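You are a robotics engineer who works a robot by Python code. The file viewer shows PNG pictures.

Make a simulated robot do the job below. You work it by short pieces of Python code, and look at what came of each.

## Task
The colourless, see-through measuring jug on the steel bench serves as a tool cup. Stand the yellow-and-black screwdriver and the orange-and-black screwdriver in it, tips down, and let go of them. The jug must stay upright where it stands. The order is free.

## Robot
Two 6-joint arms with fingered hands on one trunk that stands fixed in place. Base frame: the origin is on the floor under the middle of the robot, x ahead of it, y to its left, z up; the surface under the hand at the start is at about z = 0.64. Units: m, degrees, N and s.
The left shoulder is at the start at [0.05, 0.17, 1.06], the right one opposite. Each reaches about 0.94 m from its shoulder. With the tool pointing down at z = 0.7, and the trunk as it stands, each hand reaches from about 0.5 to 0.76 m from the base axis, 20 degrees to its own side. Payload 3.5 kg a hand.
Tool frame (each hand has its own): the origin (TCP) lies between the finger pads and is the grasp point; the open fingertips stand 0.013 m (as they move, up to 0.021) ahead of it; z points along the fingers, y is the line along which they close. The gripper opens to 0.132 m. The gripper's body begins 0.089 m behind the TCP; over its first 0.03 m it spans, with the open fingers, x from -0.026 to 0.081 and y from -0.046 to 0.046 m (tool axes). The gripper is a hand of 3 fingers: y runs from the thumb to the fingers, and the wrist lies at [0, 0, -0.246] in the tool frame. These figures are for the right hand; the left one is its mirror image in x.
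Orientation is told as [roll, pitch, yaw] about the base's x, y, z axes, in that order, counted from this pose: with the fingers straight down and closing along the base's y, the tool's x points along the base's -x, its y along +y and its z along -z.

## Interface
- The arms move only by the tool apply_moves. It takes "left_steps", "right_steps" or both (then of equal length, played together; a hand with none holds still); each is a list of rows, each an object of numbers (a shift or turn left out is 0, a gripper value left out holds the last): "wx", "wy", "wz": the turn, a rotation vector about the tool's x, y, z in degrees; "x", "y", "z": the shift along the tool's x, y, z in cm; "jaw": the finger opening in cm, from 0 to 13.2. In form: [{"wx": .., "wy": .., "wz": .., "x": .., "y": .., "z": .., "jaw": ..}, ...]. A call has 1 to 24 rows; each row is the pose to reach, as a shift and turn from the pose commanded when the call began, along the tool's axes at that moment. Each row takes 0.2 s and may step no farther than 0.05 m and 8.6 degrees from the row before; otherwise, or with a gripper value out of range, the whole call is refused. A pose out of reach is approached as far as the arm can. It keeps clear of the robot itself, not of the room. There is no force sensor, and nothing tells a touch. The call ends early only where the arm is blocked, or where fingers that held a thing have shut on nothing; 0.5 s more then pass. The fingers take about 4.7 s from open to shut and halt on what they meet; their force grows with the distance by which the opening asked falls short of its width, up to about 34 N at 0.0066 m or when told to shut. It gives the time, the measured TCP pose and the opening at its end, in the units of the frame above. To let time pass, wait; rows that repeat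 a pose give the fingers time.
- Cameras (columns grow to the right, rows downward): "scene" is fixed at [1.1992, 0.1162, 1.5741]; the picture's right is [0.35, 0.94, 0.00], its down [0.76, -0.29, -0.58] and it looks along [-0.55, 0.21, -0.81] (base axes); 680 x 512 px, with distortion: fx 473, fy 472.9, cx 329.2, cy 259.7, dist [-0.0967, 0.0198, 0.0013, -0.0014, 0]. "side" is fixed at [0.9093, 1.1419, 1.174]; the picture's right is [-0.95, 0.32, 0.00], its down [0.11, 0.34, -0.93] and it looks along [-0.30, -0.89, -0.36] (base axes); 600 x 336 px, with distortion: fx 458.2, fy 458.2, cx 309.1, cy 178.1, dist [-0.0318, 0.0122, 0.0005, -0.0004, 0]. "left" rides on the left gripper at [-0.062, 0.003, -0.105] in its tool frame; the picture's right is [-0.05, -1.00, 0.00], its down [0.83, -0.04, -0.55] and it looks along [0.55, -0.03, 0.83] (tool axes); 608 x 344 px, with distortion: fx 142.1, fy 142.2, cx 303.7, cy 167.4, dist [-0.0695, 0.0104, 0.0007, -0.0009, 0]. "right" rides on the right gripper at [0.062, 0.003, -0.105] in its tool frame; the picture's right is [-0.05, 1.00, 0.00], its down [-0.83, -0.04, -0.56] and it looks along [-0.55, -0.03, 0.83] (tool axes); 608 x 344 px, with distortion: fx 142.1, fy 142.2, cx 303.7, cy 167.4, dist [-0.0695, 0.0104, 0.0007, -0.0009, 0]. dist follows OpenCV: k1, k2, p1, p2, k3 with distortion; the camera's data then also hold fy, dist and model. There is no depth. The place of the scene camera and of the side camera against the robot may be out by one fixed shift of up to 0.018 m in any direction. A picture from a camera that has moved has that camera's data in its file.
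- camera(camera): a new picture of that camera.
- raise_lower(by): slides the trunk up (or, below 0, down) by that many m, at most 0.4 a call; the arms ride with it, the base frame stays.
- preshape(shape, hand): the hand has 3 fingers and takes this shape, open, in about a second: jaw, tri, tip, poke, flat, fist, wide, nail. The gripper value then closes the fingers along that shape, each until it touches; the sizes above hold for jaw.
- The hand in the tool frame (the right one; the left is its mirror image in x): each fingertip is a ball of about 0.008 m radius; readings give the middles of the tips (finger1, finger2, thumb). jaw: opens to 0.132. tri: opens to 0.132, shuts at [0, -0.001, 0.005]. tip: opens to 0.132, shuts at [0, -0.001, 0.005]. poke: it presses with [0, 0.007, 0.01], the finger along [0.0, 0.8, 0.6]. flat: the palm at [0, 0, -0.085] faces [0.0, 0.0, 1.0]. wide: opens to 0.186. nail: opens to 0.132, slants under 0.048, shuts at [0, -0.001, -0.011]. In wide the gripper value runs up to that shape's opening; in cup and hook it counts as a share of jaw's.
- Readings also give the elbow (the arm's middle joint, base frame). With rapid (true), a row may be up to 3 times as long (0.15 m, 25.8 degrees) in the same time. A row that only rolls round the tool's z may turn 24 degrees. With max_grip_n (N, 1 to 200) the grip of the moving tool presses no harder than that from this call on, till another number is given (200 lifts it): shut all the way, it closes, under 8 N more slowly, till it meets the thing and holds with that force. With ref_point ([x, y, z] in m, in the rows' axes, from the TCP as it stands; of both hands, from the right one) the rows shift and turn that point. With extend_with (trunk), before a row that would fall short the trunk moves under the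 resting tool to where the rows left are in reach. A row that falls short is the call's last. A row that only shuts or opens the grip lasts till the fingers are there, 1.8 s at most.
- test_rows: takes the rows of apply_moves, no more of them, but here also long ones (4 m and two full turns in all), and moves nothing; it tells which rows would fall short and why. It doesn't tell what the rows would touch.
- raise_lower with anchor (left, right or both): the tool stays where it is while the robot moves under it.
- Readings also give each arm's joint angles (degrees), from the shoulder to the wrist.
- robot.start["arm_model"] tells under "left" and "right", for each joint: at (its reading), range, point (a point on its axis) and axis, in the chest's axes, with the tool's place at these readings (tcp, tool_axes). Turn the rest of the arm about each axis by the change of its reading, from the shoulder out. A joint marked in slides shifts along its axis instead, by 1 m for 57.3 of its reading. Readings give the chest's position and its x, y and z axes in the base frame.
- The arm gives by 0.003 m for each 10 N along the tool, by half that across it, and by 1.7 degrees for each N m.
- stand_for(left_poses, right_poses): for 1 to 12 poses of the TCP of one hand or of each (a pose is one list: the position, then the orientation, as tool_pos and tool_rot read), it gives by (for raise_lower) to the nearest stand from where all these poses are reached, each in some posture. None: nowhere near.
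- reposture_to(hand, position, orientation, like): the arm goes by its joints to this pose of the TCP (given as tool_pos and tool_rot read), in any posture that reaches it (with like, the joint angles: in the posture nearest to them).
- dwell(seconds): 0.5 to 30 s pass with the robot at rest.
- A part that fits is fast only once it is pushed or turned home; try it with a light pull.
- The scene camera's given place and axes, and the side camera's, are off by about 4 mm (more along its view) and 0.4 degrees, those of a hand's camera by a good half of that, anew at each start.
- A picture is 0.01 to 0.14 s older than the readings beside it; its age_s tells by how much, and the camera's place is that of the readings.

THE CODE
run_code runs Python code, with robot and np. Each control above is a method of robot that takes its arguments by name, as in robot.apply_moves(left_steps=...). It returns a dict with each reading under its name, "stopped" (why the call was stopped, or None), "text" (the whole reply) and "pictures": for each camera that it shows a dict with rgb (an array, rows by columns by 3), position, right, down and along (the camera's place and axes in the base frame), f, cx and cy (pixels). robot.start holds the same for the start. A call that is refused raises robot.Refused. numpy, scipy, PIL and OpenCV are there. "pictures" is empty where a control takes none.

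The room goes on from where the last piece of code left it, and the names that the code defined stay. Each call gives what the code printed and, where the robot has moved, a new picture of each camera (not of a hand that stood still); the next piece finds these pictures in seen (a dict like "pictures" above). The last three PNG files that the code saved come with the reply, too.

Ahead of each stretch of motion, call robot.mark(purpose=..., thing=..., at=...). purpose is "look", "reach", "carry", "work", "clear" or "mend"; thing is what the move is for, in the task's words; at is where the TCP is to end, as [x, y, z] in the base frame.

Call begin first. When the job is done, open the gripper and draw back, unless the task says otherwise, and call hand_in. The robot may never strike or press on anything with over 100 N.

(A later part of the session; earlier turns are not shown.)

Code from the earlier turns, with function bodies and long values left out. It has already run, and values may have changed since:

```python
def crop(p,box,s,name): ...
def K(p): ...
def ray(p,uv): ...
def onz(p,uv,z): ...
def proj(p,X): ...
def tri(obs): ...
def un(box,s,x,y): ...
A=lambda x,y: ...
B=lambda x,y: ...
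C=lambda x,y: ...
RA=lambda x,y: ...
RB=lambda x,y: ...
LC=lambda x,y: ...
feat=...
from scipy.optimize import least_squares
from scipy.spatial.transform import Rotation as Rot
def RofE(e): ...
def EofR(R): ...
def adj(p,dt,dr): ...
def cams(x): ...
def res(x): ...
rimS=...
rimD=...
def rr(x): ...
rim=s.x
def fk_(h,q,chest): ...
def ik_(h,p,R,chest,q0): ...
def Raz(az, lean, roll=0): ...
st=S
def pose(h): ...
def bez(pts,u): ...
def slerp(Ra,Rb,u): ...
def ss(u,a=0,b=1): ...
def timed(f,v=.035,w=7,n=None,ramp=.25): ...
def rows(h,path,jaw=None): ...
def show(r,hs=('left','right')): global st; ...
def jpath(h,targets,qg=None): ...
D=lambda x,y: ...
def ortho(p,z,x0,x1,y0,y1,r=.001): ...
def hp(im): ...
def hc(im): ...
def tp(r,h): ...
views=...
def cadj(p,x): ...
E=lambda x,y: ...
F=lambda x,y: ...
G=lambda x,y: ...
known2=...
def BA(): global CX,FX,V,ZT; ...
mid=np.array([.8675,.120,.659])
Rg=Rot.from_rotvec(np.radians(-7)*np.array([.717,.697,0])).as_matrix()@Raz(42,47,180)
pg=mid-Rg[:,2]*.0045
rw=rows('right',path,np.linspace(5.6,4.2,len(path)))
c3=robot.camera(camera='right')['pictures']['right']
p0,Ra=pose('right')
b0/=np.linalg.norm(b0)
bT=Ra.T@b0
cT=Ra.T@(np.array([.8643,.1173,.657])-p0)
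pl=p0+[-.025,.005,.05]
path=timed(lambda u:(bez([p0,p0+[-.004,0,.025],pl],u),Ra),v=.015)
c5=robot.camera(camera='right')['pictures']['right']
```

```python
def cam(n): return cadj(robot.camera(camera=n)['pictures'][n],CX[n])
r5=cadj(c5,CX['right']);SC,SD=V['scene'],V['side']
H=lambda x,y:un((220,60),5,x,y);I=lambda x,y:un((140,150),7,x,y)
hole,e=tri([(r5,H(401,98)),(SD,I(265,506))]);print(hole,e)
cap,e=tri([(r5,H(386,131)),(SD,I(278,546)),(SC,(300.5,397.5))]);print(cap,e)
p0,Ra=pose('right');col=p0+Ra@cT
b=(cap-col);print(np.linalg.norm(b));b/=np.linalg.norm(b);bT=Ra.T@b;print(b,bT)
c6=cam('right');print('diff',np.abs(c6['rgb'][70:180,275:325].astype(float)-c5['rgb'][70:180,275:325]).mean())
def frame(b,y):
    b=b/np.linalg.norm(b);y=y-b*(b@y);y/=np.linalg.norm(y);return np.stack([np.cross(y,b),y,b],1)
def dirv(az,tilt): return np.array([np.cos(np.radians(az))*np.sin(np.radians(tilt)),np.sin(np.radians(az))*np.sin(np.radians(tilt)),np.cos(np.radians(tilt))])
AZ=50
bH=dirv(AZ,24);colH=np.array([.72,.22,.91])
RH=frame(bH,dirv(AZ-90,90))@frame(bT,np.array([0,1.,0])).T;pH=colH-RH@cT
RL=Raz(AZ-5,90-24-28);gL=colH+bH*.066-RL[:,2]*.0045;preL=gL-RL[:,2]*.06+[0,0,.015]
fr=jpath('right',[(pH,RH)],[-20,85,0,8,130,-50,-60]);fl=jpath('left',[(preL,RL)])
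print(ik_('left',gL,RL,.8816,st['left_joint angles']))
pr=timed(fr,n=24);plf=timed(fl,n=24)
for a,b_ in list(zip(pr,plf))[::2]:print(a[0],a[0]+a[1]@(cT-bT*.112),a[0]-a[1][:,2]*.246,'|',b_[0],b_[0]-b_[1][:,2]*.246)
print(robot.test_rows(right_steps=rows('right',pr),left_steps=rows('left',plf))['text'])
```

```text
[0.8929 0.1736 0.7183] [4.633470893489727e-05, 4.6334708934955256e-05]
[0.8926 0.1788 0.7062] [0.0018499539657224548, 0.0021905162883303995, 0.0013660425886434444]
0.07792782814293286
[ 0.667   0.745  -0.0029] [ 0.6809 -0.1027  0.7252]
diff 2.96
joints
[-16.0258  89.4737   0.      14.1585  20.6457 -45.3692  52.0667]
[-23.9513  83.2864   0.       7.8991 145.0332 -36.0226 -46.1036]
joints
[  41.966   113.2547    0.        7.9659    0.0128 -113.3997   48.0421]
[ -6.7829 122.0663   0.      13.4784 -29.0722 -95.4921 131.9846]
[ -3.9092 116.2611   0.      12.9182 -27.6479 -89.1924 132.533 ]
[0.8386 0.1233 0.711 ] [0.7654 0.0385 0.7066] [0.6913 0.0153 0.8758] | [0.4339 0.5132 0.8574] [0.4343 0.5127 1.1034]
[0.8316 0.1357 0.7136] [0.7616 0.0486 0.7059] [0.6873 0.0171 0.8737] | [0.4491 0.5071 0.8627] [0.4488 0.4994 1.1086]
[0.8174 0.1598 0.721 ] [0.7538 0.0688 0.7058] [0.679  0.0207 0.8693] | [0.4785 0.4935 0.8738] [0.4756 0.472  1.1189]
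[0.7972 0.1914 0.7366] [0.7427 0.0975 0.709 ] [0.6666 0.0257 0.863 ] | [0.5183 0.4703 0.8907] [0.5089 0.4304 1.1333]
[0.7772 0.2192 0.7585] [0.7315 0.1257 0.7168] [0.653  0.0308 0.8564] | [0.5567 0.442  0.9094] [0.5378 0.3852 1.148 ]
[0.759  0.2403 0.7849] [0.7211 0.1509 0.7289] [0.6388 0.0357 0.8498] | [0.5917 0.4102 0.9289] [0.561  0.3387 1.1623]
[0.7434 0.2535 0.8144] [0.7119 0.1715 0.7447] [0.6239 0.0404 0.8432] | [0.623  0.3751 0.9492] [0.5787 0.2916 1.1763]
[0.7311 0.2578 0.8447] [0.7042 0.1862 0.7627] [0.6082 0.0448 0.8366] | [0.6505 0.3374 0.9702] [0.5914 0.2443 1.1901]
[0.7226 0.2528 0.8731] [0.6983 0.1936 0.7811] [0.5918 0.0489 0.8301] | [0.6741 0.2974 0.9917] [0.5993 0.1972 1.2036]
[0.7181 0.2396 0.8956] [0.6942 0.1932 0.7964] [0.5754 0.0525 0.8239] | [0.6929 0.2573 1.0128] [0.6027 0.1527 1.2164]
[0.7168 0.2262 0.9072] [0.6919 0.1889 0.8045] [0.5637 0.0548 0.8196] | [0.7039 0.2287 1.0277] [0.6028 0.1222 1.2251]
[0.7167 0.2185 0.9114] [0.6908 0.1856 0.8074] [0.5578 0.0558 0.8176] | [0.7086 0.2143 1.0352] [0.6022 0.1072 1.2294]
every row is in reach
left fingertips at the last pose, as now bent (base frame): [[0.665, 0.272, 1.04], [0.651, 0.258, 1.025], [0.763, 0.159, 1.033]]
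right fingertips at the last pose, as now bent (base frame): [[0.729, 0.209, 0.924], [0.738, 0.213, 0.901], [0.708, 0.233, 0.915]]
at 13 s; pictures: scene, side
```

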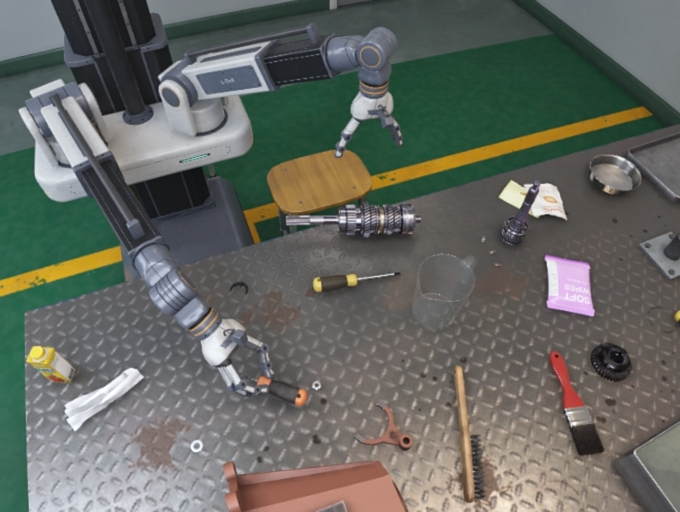

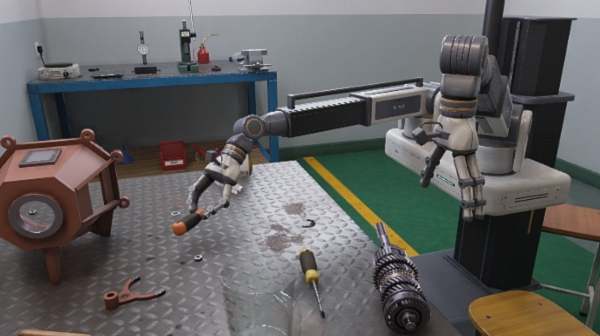

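```python
p0,Ra=pose('right')
pr=timed(lambda u:(bez([p0,pH],u),slerp(Ra,RH,u)),n=20);plf=timed(fl,n=20)
rr_,rl_=rows('right',pr),rows('left',plf,np.linspace(12.8,5.8,20))
tr=robot.test_rows(right_steps=rr_,left_steps=rl_)['text'];print(tr)
if 'every row is in reach' in tr:
    robot.mark(purpose='carry',thing='orange-and-black screwdriver',at=pH.tolist())
    show(robot.apply_moves(right_steps=rr_,left_steps=rl_))
    L6,R6,S6,D6=cam('left'),cam('right'),cam('scene'),cam('side')
    crop(L6,(220,80,400,260),5,'a.png');crop(R6,(220,60,400,260),5,'b.png');crop(D6,(200,60,330,220),6,'c.png')
```

```text
every row is in reach
left fingertips at the last pose, as now bent (base frame): [[0.665, 0.272, 1.04], [0.651, 0.258, 1.025], [0.763, 0.159, 1.033]]
right fingertips at the last pose, as now bent (base frame): [[0.729, 0.209, 0.924], [0.738, 0.213, 0.901], [0.708, 0.233, 0.915]]
t 16.6 stopped stopped in row 14 (right hand): the held thing left the tool; the commanded pose is now the measured one chest [0.0004, 0.0008, 0.8816]
left [0.6595, 0.3217, 0.977] [11.5, -25.9, 30.7] 0.0794 [[-0.0125, 0.047, 0.0062], [0.0126, 0.0472, 0.0057], [-0.0006, -0.0483, 0.0056]] [5.8, 119.9, 0.0, 12.0, -21.6, -100.1, 110.1]
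right [0.7529, 0.1905, 0.8544] [-141.6, 86.0, 82.6] 0.0001 [[0.0124, 0.0059, 0.0054], [-0.0121, 0.009, 0.0046], [-0.0003, -0.0072, 0.0042]] [-19.8, 85.7, 0.0, 8.0, 106.7, -25.4, -14.5]
at 17 s; pictures: scene, right, left, side, a.png, b.png, c.png
```

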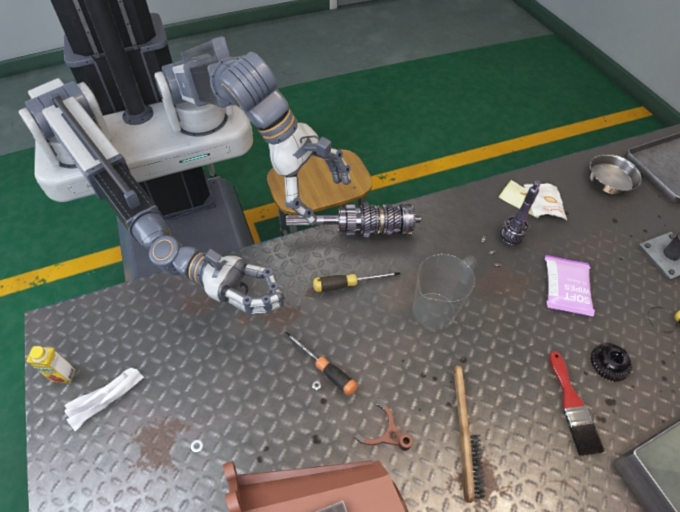

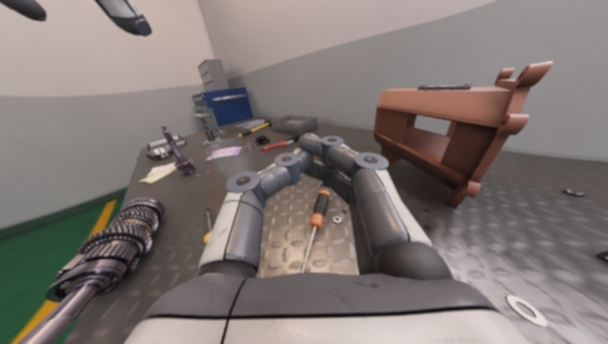

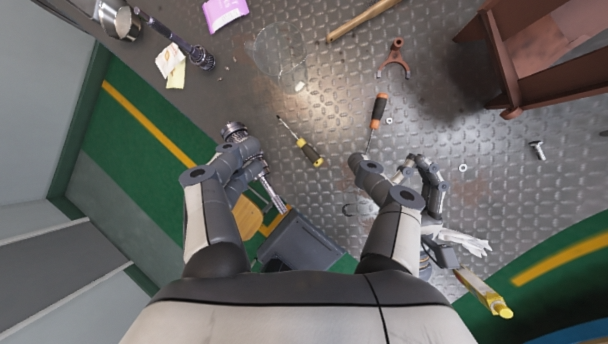

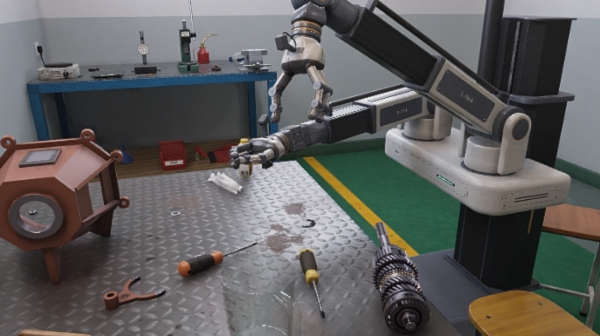

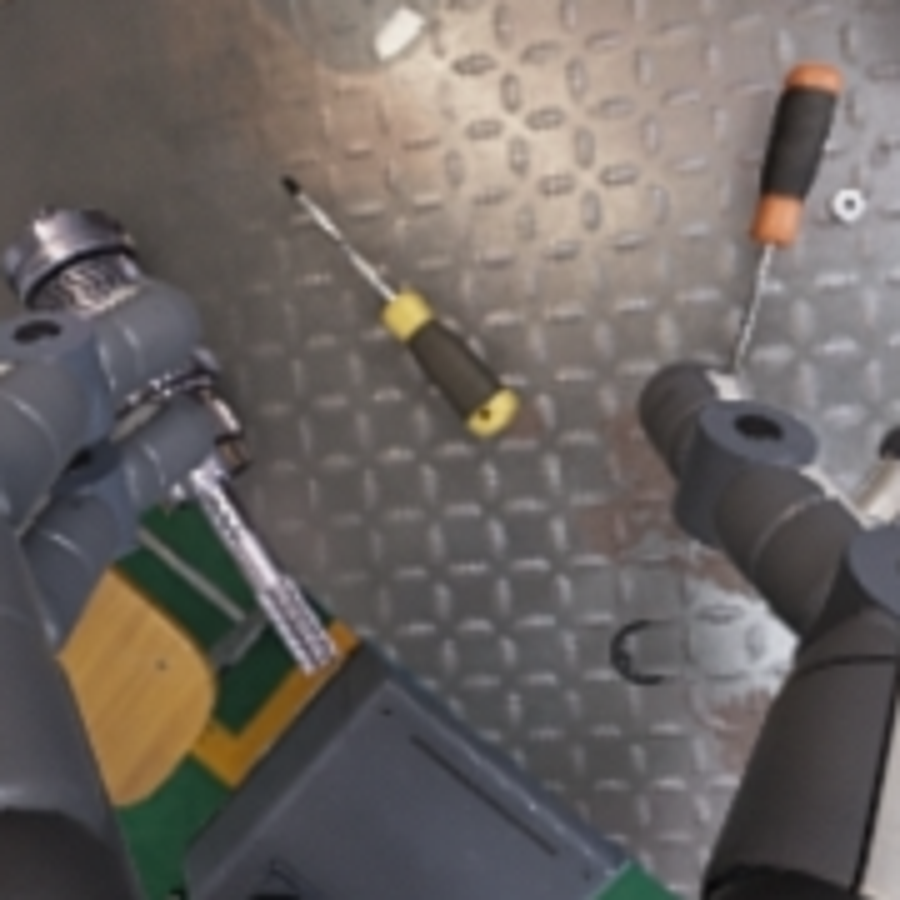

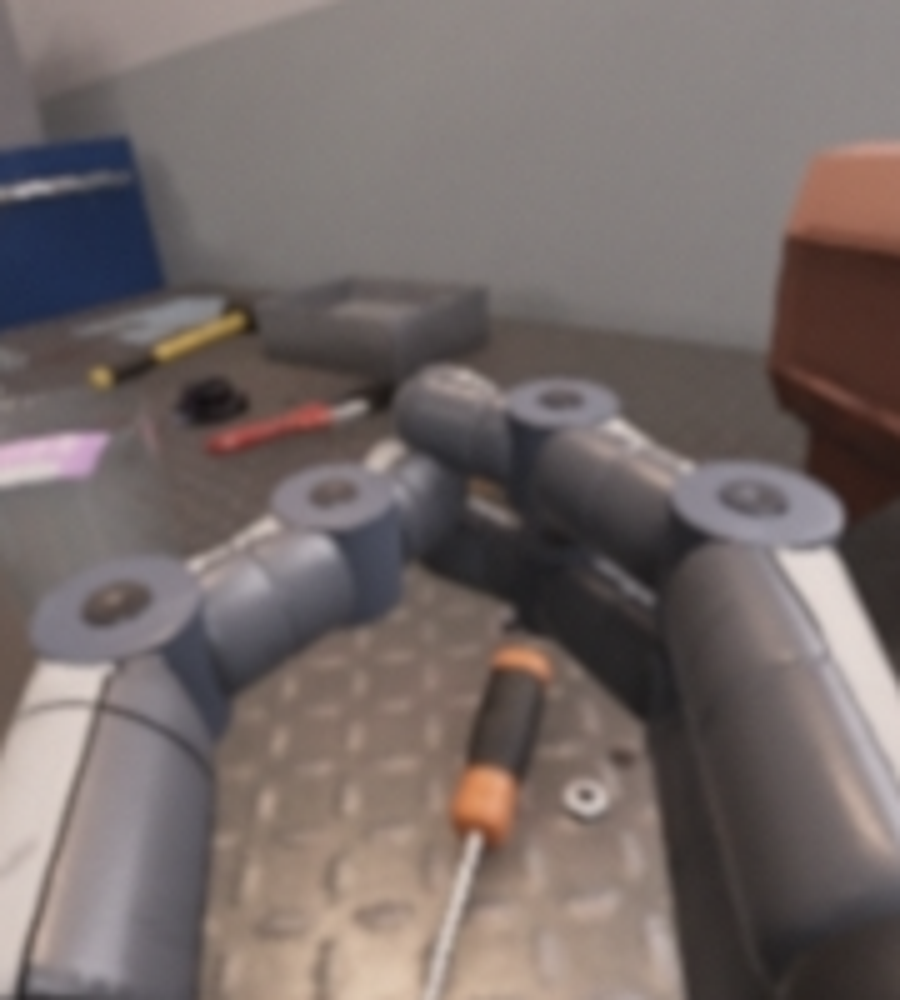

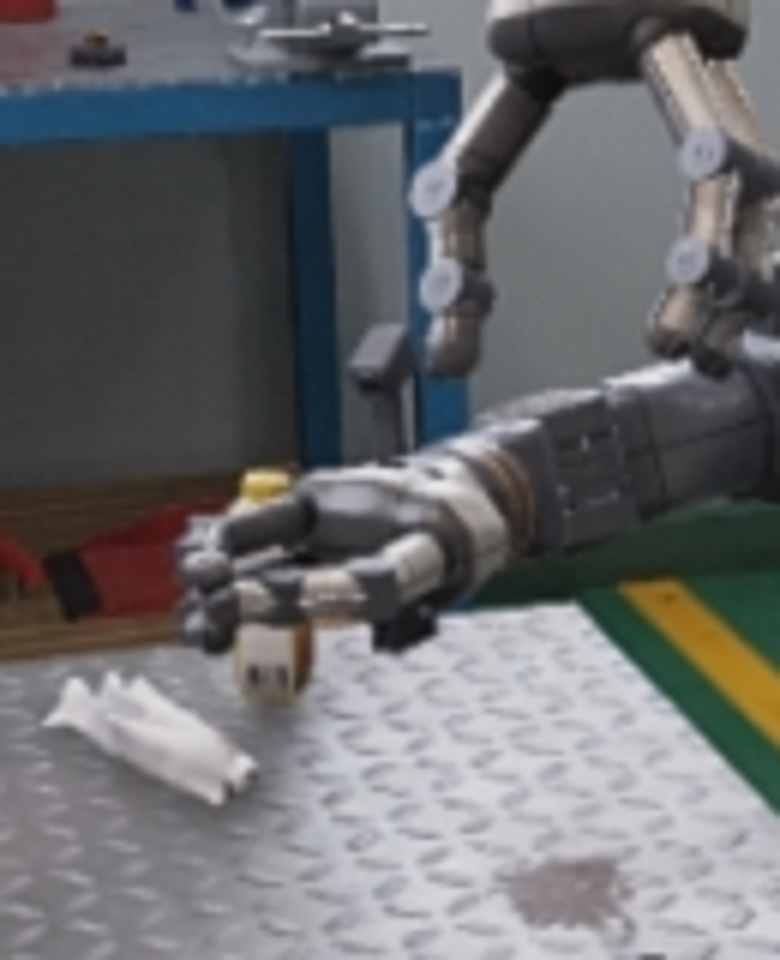

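```python
crop(S6,(270,320,380,410),8,'a.png');crop(D6,(165,225,275,290),8,'b.png');crop(L6,(230,10,420,180),6,'c.png')
```

```text
at 17 s; pictures: a.png, b.png, c.png
```

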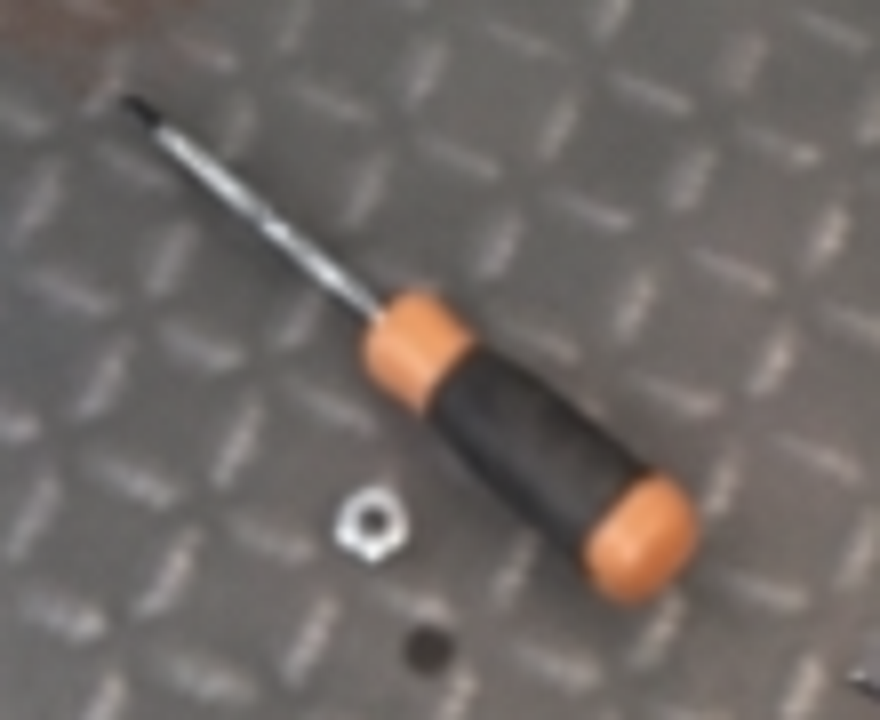

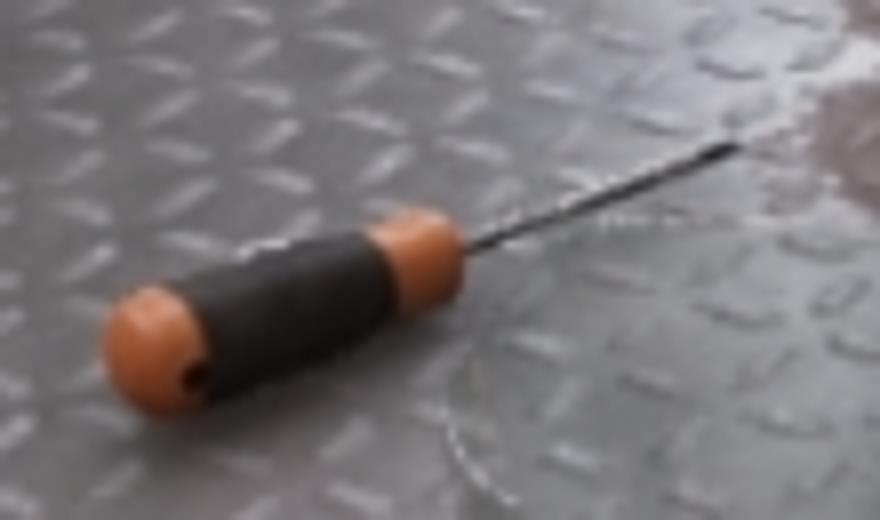

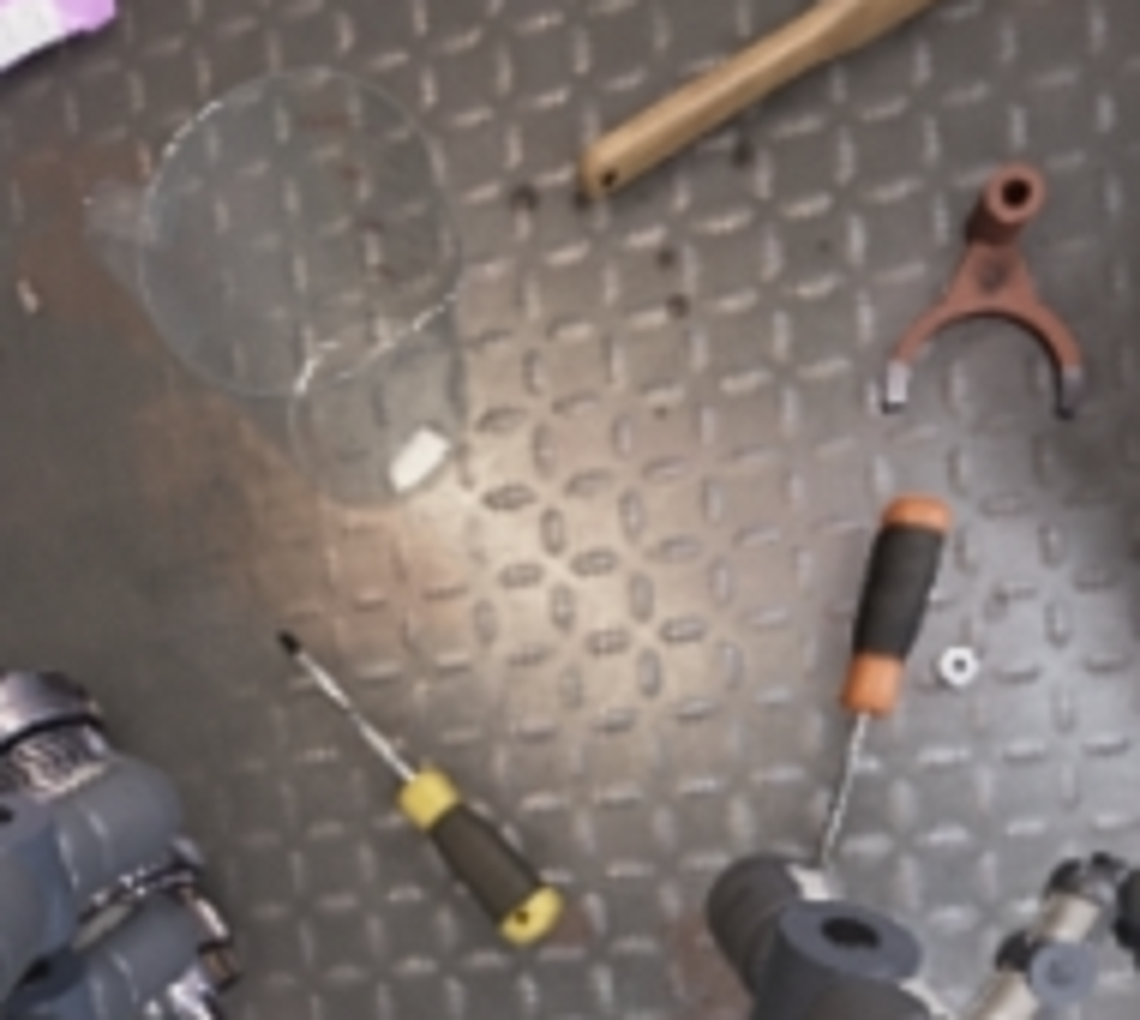

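```python
A2=lambda x,y:un((270,320),8,x,y);B2=lambda x,y:un((165,225),8,x,y);C2=lambda x,y:un((230,10),6,x,y)
views['l6']=('left',robot.camera(camera='left')['pictures']['left']);views['r3']=('right',c3);views['r6']=('right',robot.camera(camera='right')['pictures']['right'])
feat['ytip']['l6']=C2(281,634);feat['yhole']['l6']=C2(520,917);feat['nut'].update(l6=C2(959,665),r3=D(24,148),r6=H(585,795));feat['s1'].update(r3=D(152,72),r6=H(621,757));feat['s2']['r3']=D(756,294);feat['ohole']['r3']=D(428,34)
feat['otip2']=dict(scene=A2(123,98),side=B2(741,145))
feat['ocol2']=dict(scene=A2(418,352),side=B2(417,258),l6=C2(873,684),r6=H(484,805))
feat['ocap2']=dict(scene=A2(640,538),side=B2(162,350),l6=C2(916,520))
known2=[k for k in known2 if k[0]!='left']
BA();SC,SD=V['scene'],V['side']
rimL=[C2(*q) for q in[(143,250),(160,165),(210,106),(300,68),(380,88),(430,150),(385,350),(305,390),(230,390),(170,345)]]
obs=[(SC,u) for u in rimS]+[(SD,u) for u in rimD[:6]+[B2(262,248),B2(452,430)]]+[(V['l6'],u) for u in rimL]
s=least_squares(lambda x:[np.linalg.norm(onz(c,u,x[2])[:2]-x[:2])-x[3] for c,u in obs],rim);rim=s.x;print('rim',rim,s.fun)
ot=FX['otip2'];oa=FX['ocap2']-ot;print(np.linalg.norm(oa));oa/=np.linalg.norm(oa);oaz=np.degrees(np.arctan2(oa[1],oa[0]));print(oa,oaz,'nut',(FX['nut']-ot)@oa,(FX['nut']-ot)@dirv(oaz-90,90))
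for s_ in(.148,.155):
  for da,L in[(0,32),(0,35),(-5,32),(-5,34)]:
    R=Raz(oaz+da,L);p=ot+oa*s_-R[:,2]*.0045;print(s_,da,L,p,ik_('left',p,R,.8816,st['left_joint angles']))
```

```text
25.23391600850602 122 table 0.6421303995827625 0.0011982385772865139
{'scene': array([ 0.0084, -0.0074, -0.0166,  0.0008, -0.0015,  0.0011]), 'side': array([ 0.0025, -0.0034, -0.0055, -0.0027,  0.    ,  0.0011]), 'left': array([ 0.001 ,  0.0002, -0.0016,  0.0038,  0.0003,  0.0039]), 'right': array([-0.0014,  0.0019, -0.0003, -0.003 ,  0.0004, -0.0008])}
[[ 0.0005  0.0006  0.     -0.001   0.0005  0.    ]
 [-0.0002 -0.0002 -0.0004  0.0011 -0.0003 -0.0002]
 [ 0.     -0.0002  0.0001  0.0005  0.0001 -0.    ]
 [ 0.     -0.      0.      0.      0.      0.    ]
 [ 0.0002  0.0006  0.0001 -0.0007  0.0001  0.0002]
 [ 0.0003  0.0002  0.0002 -0.0005  0.0003  0.0007]
 [-0.0016 -0.0005 -0.0003  0.0005 -0.0006 -0.0003]
 [-0.0001 -0.0001  0.      0.0002 -0.0001 -0.    ]]
ytip [0.665  0.5082 0.6454]
yneck [0.6485 0.4013 0.6537]
yhole [0.6305 0.3119 0.6726]
otip [0.7837 0.037  0.6478]
nut [0.8594 0.2227 0.6492]
washer [ 0.8942 -0.0394  0.6438]
ohole [0.9192 0.1671 0.6732]
ocollar [0.8647 0.1169 0.6569]
s1 [0.894  0.2247 0.6421]
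s2 [0.9444 0.0878 0.6422]
s3 [0.9626 0.1854 0.6421]
otip2 [0.7187 0.1997 0.6471]
ocol2 [0.8224 0.2493 0.6566]
ocap2 [0.8921 0.284  0.6616]
rim [0.7899 0.531  0.7895 0.0614] [-0.0001 -0.0023 -0.0029 -0.0039 -0.0071 -0.0019 -0.0007 -0.0005 -0.001  -0.0005 -0.0008 -0.0014 -0.0028 -0.0037 -0.0045 -0.0042 -0.0045  0.0001  0.004
  0.0059  0.0075  0.0089  0.0449 -0.0044  0.0005 -0.     -0.0033 -0.0064 -0.009  -0.0103 -0.0025  0.0001  0.0034  0.0033]
0.19341401274621398
[0.8967 0.4363 0.0751] 25.946283312534575 nut 0.13638838437233147 0.04090481264685974
0.148 0 32 [0.8492 0.2632 0.662 ] [  2.9629  89.0444   0.      15.0275 -13.8428 -59.8779 116.8403]
0.148 0 35 [0.8491 0.2631 0.6619] [  2.5985  88.4122   0.      14.4599 -15.7848 -56.7002 118.3032]
0.148 -5 32 [0.8492 0.2634 0.662 ] [  3.8807  89.039    0.      14.8    -10.4974 -58.6233 110.1102]
0.148 -5 34 [0.849  0.2633 0.6619] [  3.6968  88.6218   0.      14.4036 -11.4895 -56.3754 110.8649]
0.155 0 32 [0.8555 0.2662 0.6625] [  3.1897  89.0971   0.      15.3954 -13.7114 -59.875  116.5712]
0.155 0 35 [0.8553 0.2662 0.6624] [  2.8321  88.4716   0.      14.8264 -15.6329 -56.6941 118.015 ]
0.155 -5 32 [0.8554 0.2664 0.6625] [  4.1001  89.0921   0.      15.1704 -10.3635 -58.6358 109.8462]
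0.155 -5 34 [0.8553 0.2664 0.6625] [  3.9202  88.6794   0.      14.7732 -11.3416 -56.3876 110.5882]
at 17 s; pictures: none, as the robot has not moved
```

```python
obs=[(SC,u) for u in rimS]+[(SD,u) for u in rimD[:6]]+[(V['l6'],u) for u in rimL]
s=least_squares(lambda x:[np.linalg.norm(onz(c,u,x[2])[:2]-x[:2])-x[3] for c,u in obs],rim,loss='soft_l1',f_scale=.001);rim=s.x;print('rim',rim,s.fun)
Rg=Raz(oaz-2,29.5);pg=ot+oa*.152-Rg[:,2]*.0045;ppre=pg-Rg[:,2]*.045+[0,0,.01]
qR=np.array(st['right_joint angles']);qR[[0,1,3]]=[8,92,6];pR,RR=fk_('right',qR,.8816);print(pR)
fr=jpath('right',[(pR,RR)],qR);p0,Ra=pose('left')
n=17
pr=timed(fr,n=14,ramp=.2);pr+=[pr[-1]]*(n-14)
plf=timed(lambda u:(bez([p0,ppre-Rg[:,2]*.1,ppre],u),slerp(Ra,Rg,u)),n=n,ramp=.35)
for a,b_ in list(zip(pr,plf))[::2]:print(a[0],b_[0],np.linalg.norm(a[0]-b_[0]))
rr_,rl_=rows('right',pr,np.linspace(1.3,9,n)),rows('left',plf,np.linspace(7.9,5.2,n))
tr=robot.test_rows(right_steps=rr_,left_steps=rl_)['text'];print(tr)
if 'every row is in reach' in tr:
    robot.mark(purpose='mend',thing='orange-and-black screwdriver',at=ppre.tolist())
    show(robot.apply_moves(right_steps=rr_,left_steps=rl_))
    l7=robot.camera(camera='left')['pictures']['left'];crop(l7,(220,70,400,260),5,'a.png')
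```

```text
rim [0.7866 0.5357 0.7848 0.0589] [ 0.0011 -0.0005 -0.0005 -0.0007 -0.003  -0.0011 -0.0001 -0.0001 -0.0006  0.0004  0.0005  0.0007  0.0003  0.0001 -0.      0.0007 -0.0004  0.0004  0.0001
 -0.0012 -0.001  -0.0001 -0.0004  0.0012  0.0003  0.0002 -0.0007 -0.002   0.0007  0.0007  0.0024  0.0016]
[ 0.803  -0.1729  0.9389]
joints
[-19.7142  85.7511   0.       8.0308 106.4363 -25.507  -14.1845]
[  8.   92.    0.    6.  106.7 -25.4 -14.5]
[0.7551 0.1849 0.8558] [0.6609 0.3208 0.9751] 0.20388132041760954
[0.7713 0.1406 0.8667] [0.6718 0.3136 0.9599] 0.2202557448508128
[0.7891 0.0769 0.882 ] [0.6935 0.3    0.9293] 0.24726826445401007
[0.8012 0.0119 0.8971] [0.7244 0.2822 0.8848] 0.2813186321449888
[ 0.8073 -0.0541  0.9122] [0.7564 0.2667 0.8374] 0.33328034132212686
[ 0.8073 -0.1203  0.9271] [0.788  0.2558 0.7885] 0.40122425372310616
[ 0.8037 -0.1671  0.9376] [0.8137 0.2523 0.7461] 0.46114091675674046
[ 0.803  -0.1729  0.9389] [0.8282 0.2544 0.7202] 0.4806539563006879
[ 0.803  -0.1729  0.9389] [0.8327 0.2561 0.7116] 0.4863702686494868
every row is in reach
left fingertips at the last pose, as now bent (base frame): [[0.824, 0.305, 0.714], [0.805, 0.297, 0.702], [0.854, 0.212, 0.709]]
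right fingertips at the last pose, as now bent (base frame): [[0.805, -0.174, 0.95], [0.808, -0.174, 0.926], [0.804, -0.17, 0.938]]
t 21.7 stopped None chest [-0.0002, 0.0014, 0.8829]
left [0.8303, 0.2564, 0.7138] [0.5, -29.5, 24.1] 0.0516 [[-0.0124, 0.0345, 0.0045], [0.0118, 0.0345, 0.0045], [-0.0002, -0.0346, 0.0042]] [3.0, 94.0, 0.0, 14.4, -11.6, -66.6, 113.3]
right [0.8038, -0.173, 0.9382] [179.8, 81.2, 16.4] 0.0861 [[0.0116, 0.0526, 0.0048], [-0.0115, 0.0532, 0.0045], [-0.0009, -0.0538, 0.0045]] [7.9, 92.0, 0.0, 6.0, 106.6, -25.3, -14.3]
at 22 s; pictures: scene, right, left, side, a.png
```

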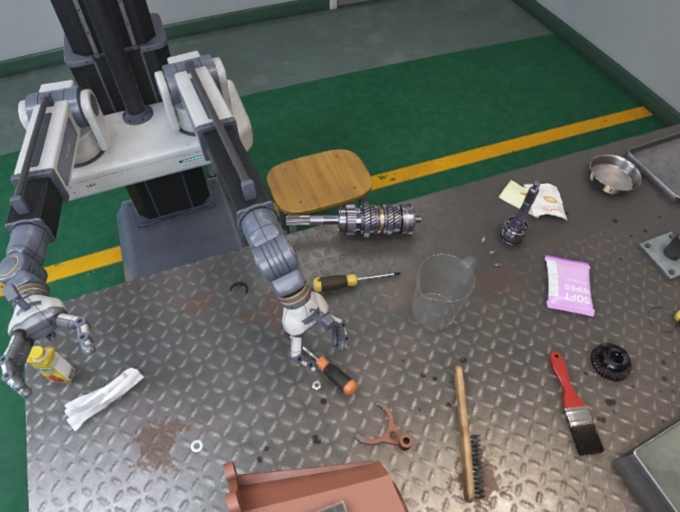

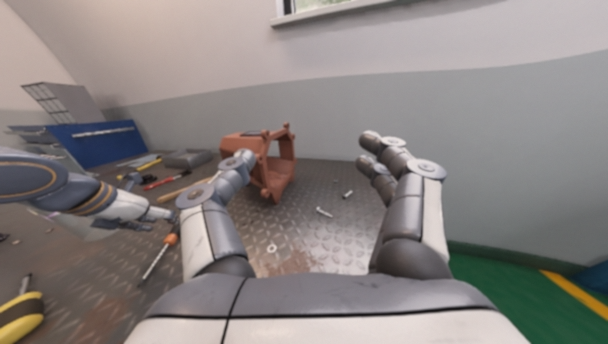

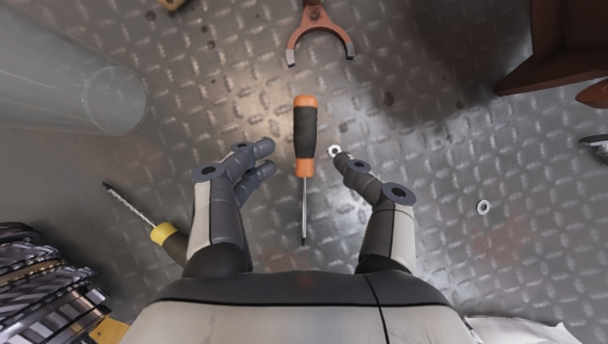

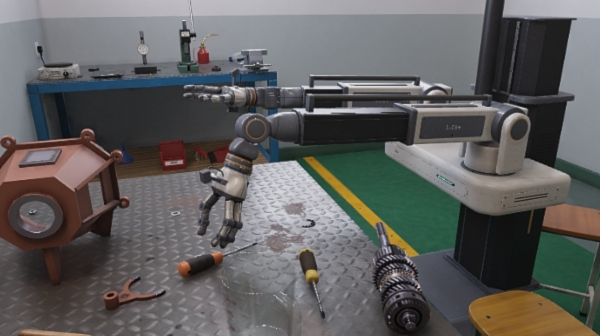

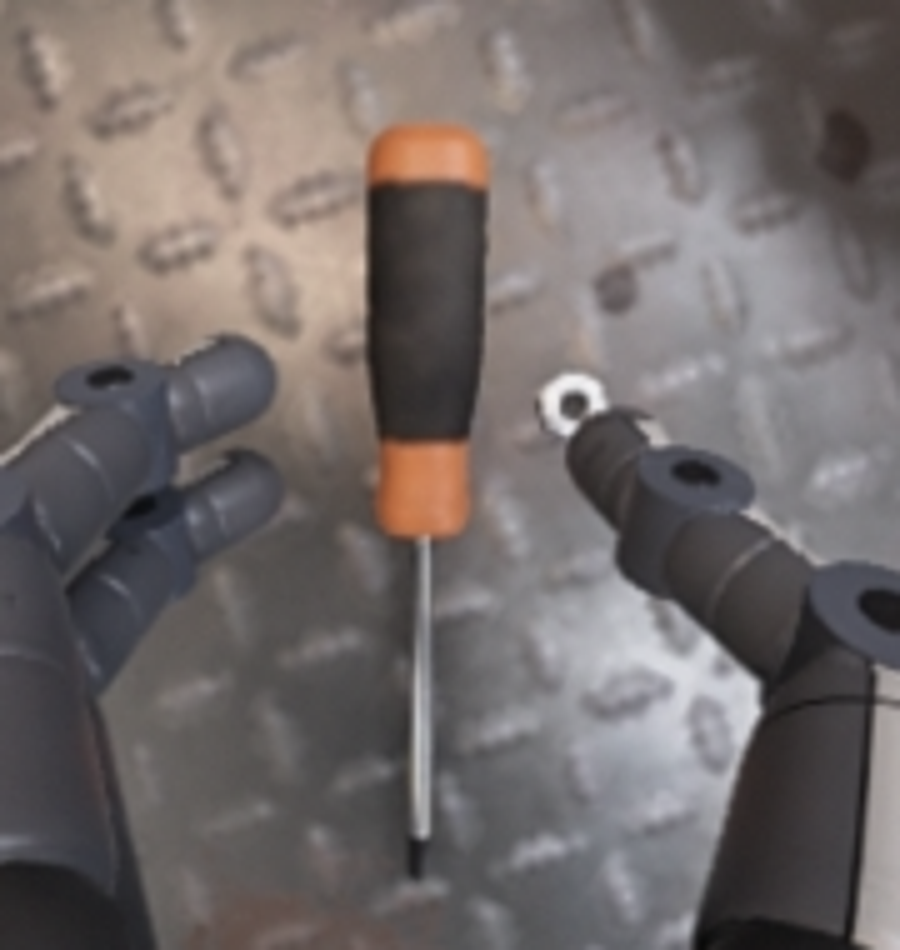

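```python
views['l7']=('left',l7)
p0,Ra=pose('left');T7=p0+np.array(st['left_fingertips'])@Ra.T
known2+=[('l7',T7[0],D(232,382)),('l7',T7[1],D(245,490)),('l7',T7[2],D(610,452))]
feat['nut']['l7']=D(573,404);feat['s1']['l7']=D(617,288);feat['s3']['l7']=D(843,147);feat['otip2']['l7']=D(416,879);feat['ocol2']['l7']=D(423,488);feat['ocap2']['l7']=D(428,163);feat['ytip']['l7']=(103,182);feat['washer']['l7']=(483.5,207)
BA();SC,SD=V['scene'],V['side']
v=V['l7']
for y,a,b_ in[(170,368,490),(230,368,486),(300,366,485),(380,373,478),(445,381,468),(505,376,470)]:
    z=.6605-(y-170)/335*.005;Pa,Pb=onz(v,D(a,y),z),onz(v,D(b_,y),z);print((Pa+Pb)/2,np.linalg.norm(Pa-Pb),np.linalg.norm((Pa+Pb)/2-FX['otip2']))
```

```text
34.68121518207295 144 table 0.6408686911667318 0.0010278068599016883
{'scene': array([ 0.0081, -0.0089, -0.0186, -0.0009, -0.0002, -0.0001]), 'side': array([ 0.0014, -0.0036, -0.0076, -0.0037,  0.0009,  0.0006]), 'left': array([ 0.0002, -0.0006, -0.0041,  0.002 , -0.0007,  0.0025]), 'right': array([-0.0015,  0.0016, -0.    , -0.0028,  0.0008,  0.0009])}
[[ 0.0005  0.0008 -0.0001 -0.0014  0.0008  0.0001]
 [-0.0002 -0.     -0.0001  0.0003 -0.0004 -0.0001]
 [ 0.0002 -0.0002  0.      0.0004  0.0005 -0.0001]
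 [ 0.      0.     -0.      0.     -0.     -0.    ]
 [ 0.0002  0.0005  0.0001 -0.0005 -0.0001  0.0003]
 [ 0.0003 -0.      0.0002 -0.      0.0004  0.0007]
 [-0.0017 -0.0007 -0.0001  0.0005 -0.0007 -0.0002]
 [-0.0003 -0.0001  0.0001  0.0003 -0.0004  0.    ]
 [-0.0001 -0.     -0.0003 -0.     -0.0001 -0.0002]]
ytip [0.6659 0.5099 0.645 ]
yneck [0.6493 0.4027 0.6534]
yhole [0.631  0.313  0.6722]
otip [0.784  0.0372 0.6465]
nut [0.8603 0.2238 0.6482]
washer [ 0.8951 -0.0395  0.6428]
ohole [0.9202 0.1678 0.6723]
ocollar [0.8655 0.1175 0.6557]
s1 [0.8952 0.226  0.6408]
s2 [0.9455 0.0881 0.6409]
s3 [0.9633 0.1862 0.6409]
otip2 [0.7194 0.2006 0.6462]
ocol2 [0.8226 0.2504 0.6558]
ocap2 [0.8941 0.2857 0.662 ]
[0.8938 0.2851 0.6605] 0.03033442880038718 0.19436928600777656
[0.8805 0.2789 0.6596] 0.0295157876824102 0.17971707883698895
[0.865  0.2715 0.6586] 0.030013233767147134 0.1624618738367915
[0.8472 0.2625 0.6574] 0.026776577807775856 0.14243725553964015
[0.8323 0.2552 0.6564] 0.022412952762119024 0.1258516339622738
[0.8182 0.2485 0.6555] 0.024472745402585903 0.11023665938323914
at 22 s; pictures: none, as the robot has not moved
```

```python
r=robot.camera(camera='left');print(r.keys(),r.get('left_tool_pos'),l7['position']-Ra@np.array([-.062,.003,-.105]))
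CMD={'left':(ppre,Rg)}
def pose(h):
    p,R=tp(st,h)
    if h in CMD and st['stopped'] is None: return (p+CMD[h][0])/2,slerp(R,CMD[h][1],.5)
    return p,R
def go(path,jaw=None,extra=[],**kw):
    rw=rows('left',path,jaw);rw+=[{**rw[-1],'jaw':j} for j in extra]
    tr=robot.test_rows(left_steps=rw)['text']
    assert 'every row is in reach' in tr,tr
    show(robot.apply_moves(left_steps=rw,**kw),['left']);CMD['left']=path[-1];print(len(rw),'rows; err',tp(st,'left')[0]-path[-1][0])
mid=np.array([.8593,.2686,.6555]);Rg=Raz(24,31);pg=mid-Rg[:,2]*.0045
print(ik_('left',pg,Rg,.8825,st['left_joint angles']))
p0,Ra=pose('left')
path=timed(lambda u:(bez([p0,pg],u),slerp(Ra,Rg,u)),v=.014)
robot.mark(purpose='mend',thing='orange-and-black screwdriver',at=pg.tolist())
go(path,np.linspace(5.2,4.4,len(path)))
crop(cam('left'),(220,70,400,260),5,'a.png')
if st['stopped'] is None and np.linalg.norm(tp(st,'left')[0]-pg)<.003:
    show(robot.apply_moves(left_steps=[{'jaw':0}],max_grip_n=25),['left'])
    l8=cam('left');crop(l8,(220,70,400,260),5,'b.png')
crop(cam('side'),(165,205,275,290),8,'c.png')
```

```text
dict_keys(['stopped', 'text', 'taken', 'pictures']) None [0.8298 0.2567 0.7133]
[  3.7474  88.9492   0.      15.6013 -11.8723 -60.0824 113.544 ]
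t 23.4 stopped None chest [-0.0003, 0.0013, 0.883]
left [0.8569, 0.2672, 0.6608] [-0.4, -31.0, 23.9] 0.0433 [[-0.0114, 0.03, 0.0062], [0.0122, 0.0294, 0.0056], [-0.0002, -0.0314, 0.004]] [3.9, 89.3, 0.0, 15.6, -11.4, -60.2, 113.1]
6 rows; err [-0.0003 -0.0005  0.0014]
t 25.1 stopped None chest [-0.0002, 0.0014, 0.8829]
left [0.8581, 0.2674, 0.6601] [-0.4, -31.0, 23.9] 0.0245 [[-0.012, 0.0187, 0.0051], [0.0115, 0.018, 0.0052], [-0.0004, -0.0205, 0.0039]] [3.9, 89.2, 0.0, 15.6, -11.3, -60.2, 113.1]
at 25 s; pictures: scene, left, side, a.png, b.png, c.png
```

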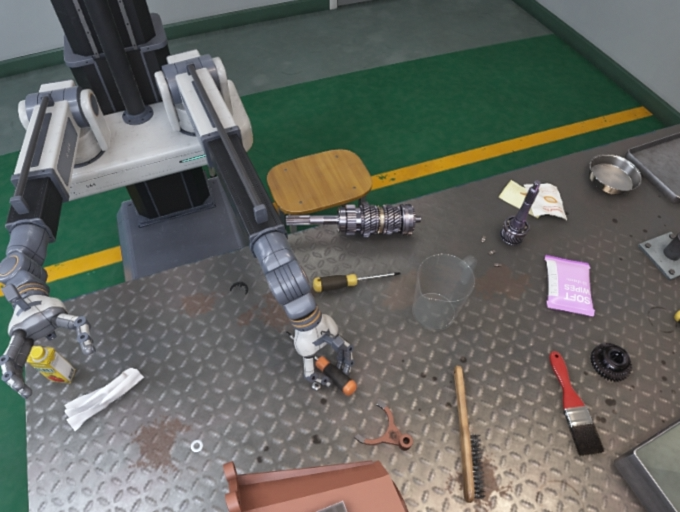

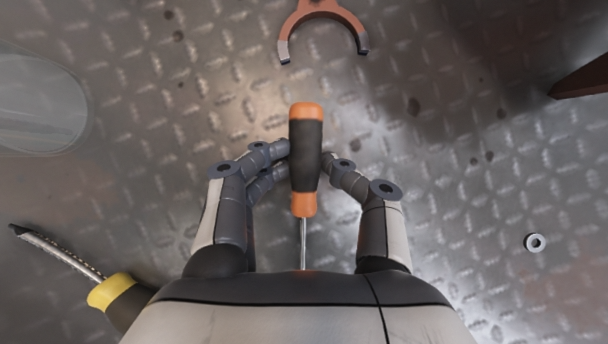

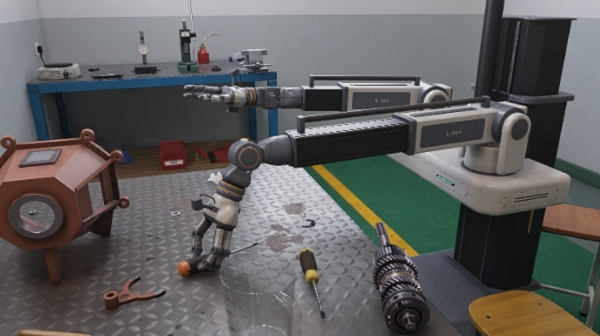

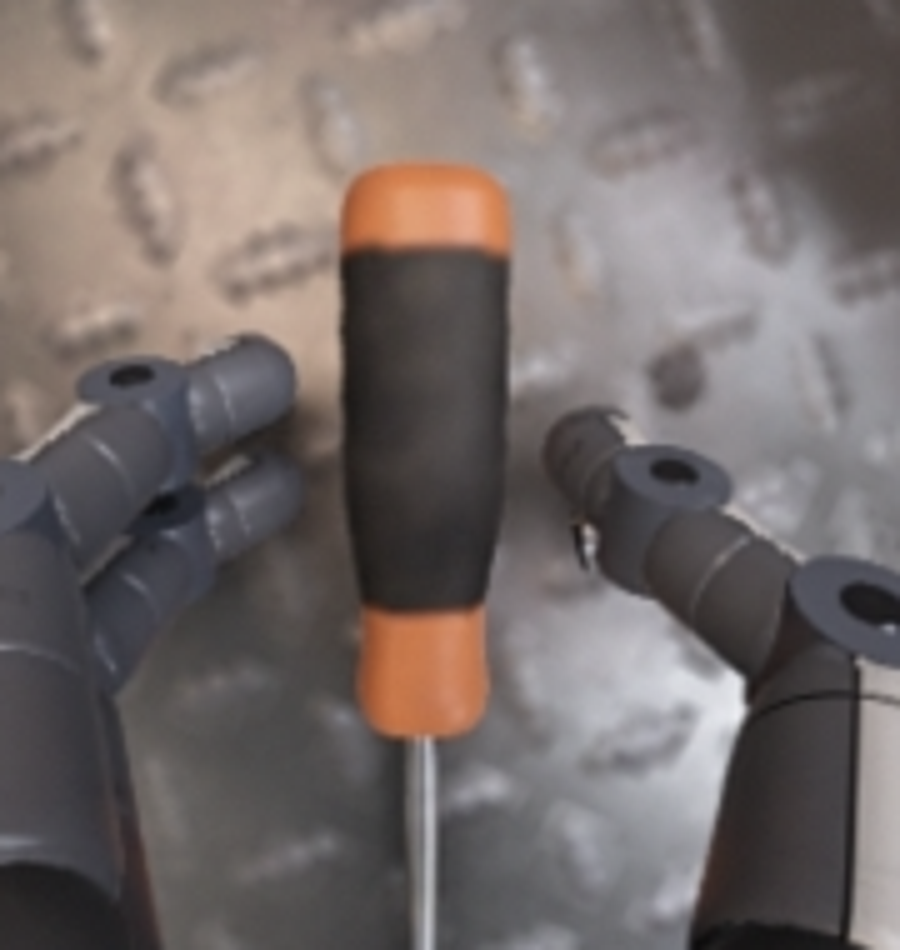

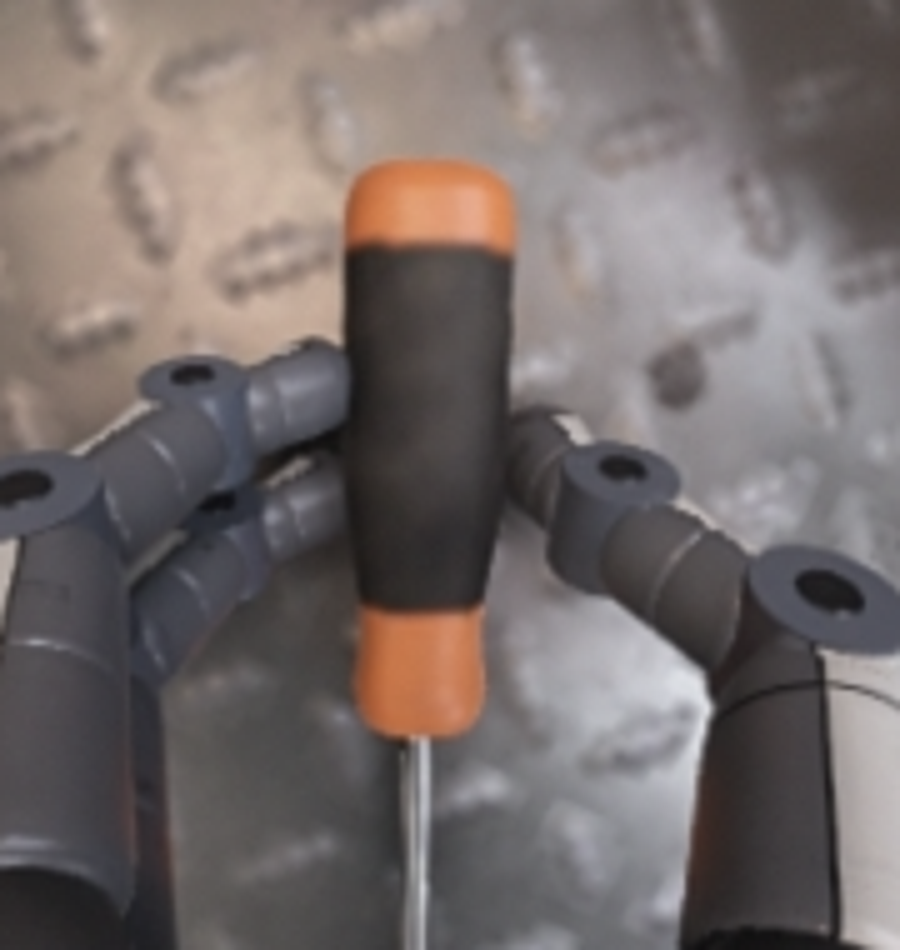

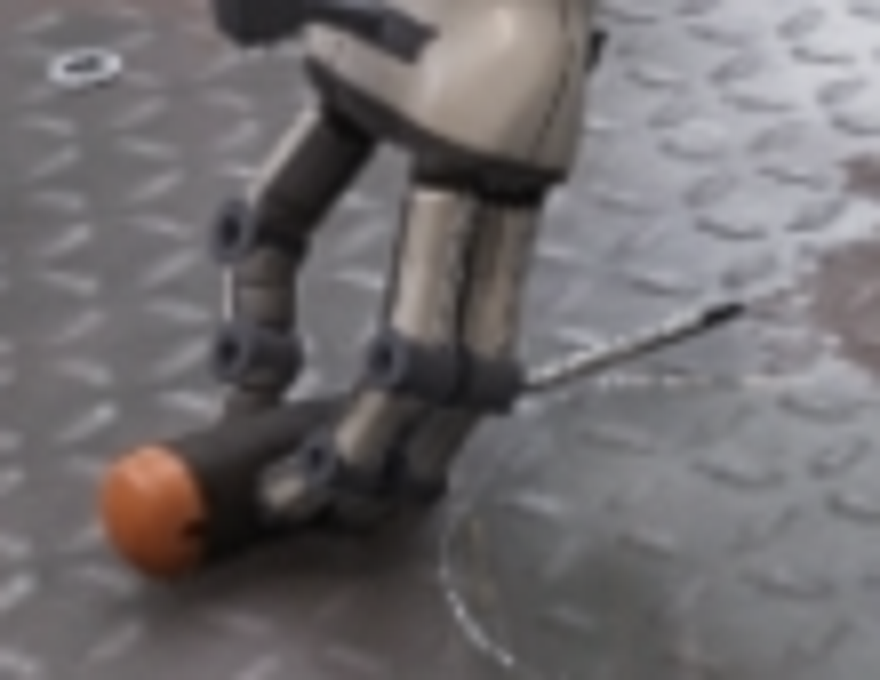

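```python
p0,Ra=pose('left')
Rs=Raz(50,31);ps=np.array([.69,.19,p0[2]+.0003])
path=timed(lambda u:(bez([p0,p0+[-.004,0,.04],(p0+ps)/2+[0,0,.01],ps+[0,0,.03],ps],u),slerp(Ra,Rs,ss(u,.1,.9))),v=.022,ramp=.3)
robot.mark(purpose='carry',thing='orange-and-black screwdriver',at=ps.tolist())
go(path)
l9=cam('left');crop(l9,(220,70,400,260),5,'b.png');crop(cam('side'),(220,190,330,280),8,'c.png')
```

```text
t 28.2 stopped None chest [-0.0002, 0.0013, 0.8829]
left [0.6893, 0.1898, 0.6612] [-0.1, -31.3, 49.9] 0.0244 [[-0.012, 0.0187, 0.0051], [0.0115, 0.018, 0.0052], [-0.0004, -0.0205, 0.0039]] [-8.0, 89.0, 0.0, 8.1, -27.3, -72.9, 152.2]
14 rows; err [-0.0007 -0.0002  0.0012]
at 28 s; pictures: scene, left, side, b.png, c.png
```

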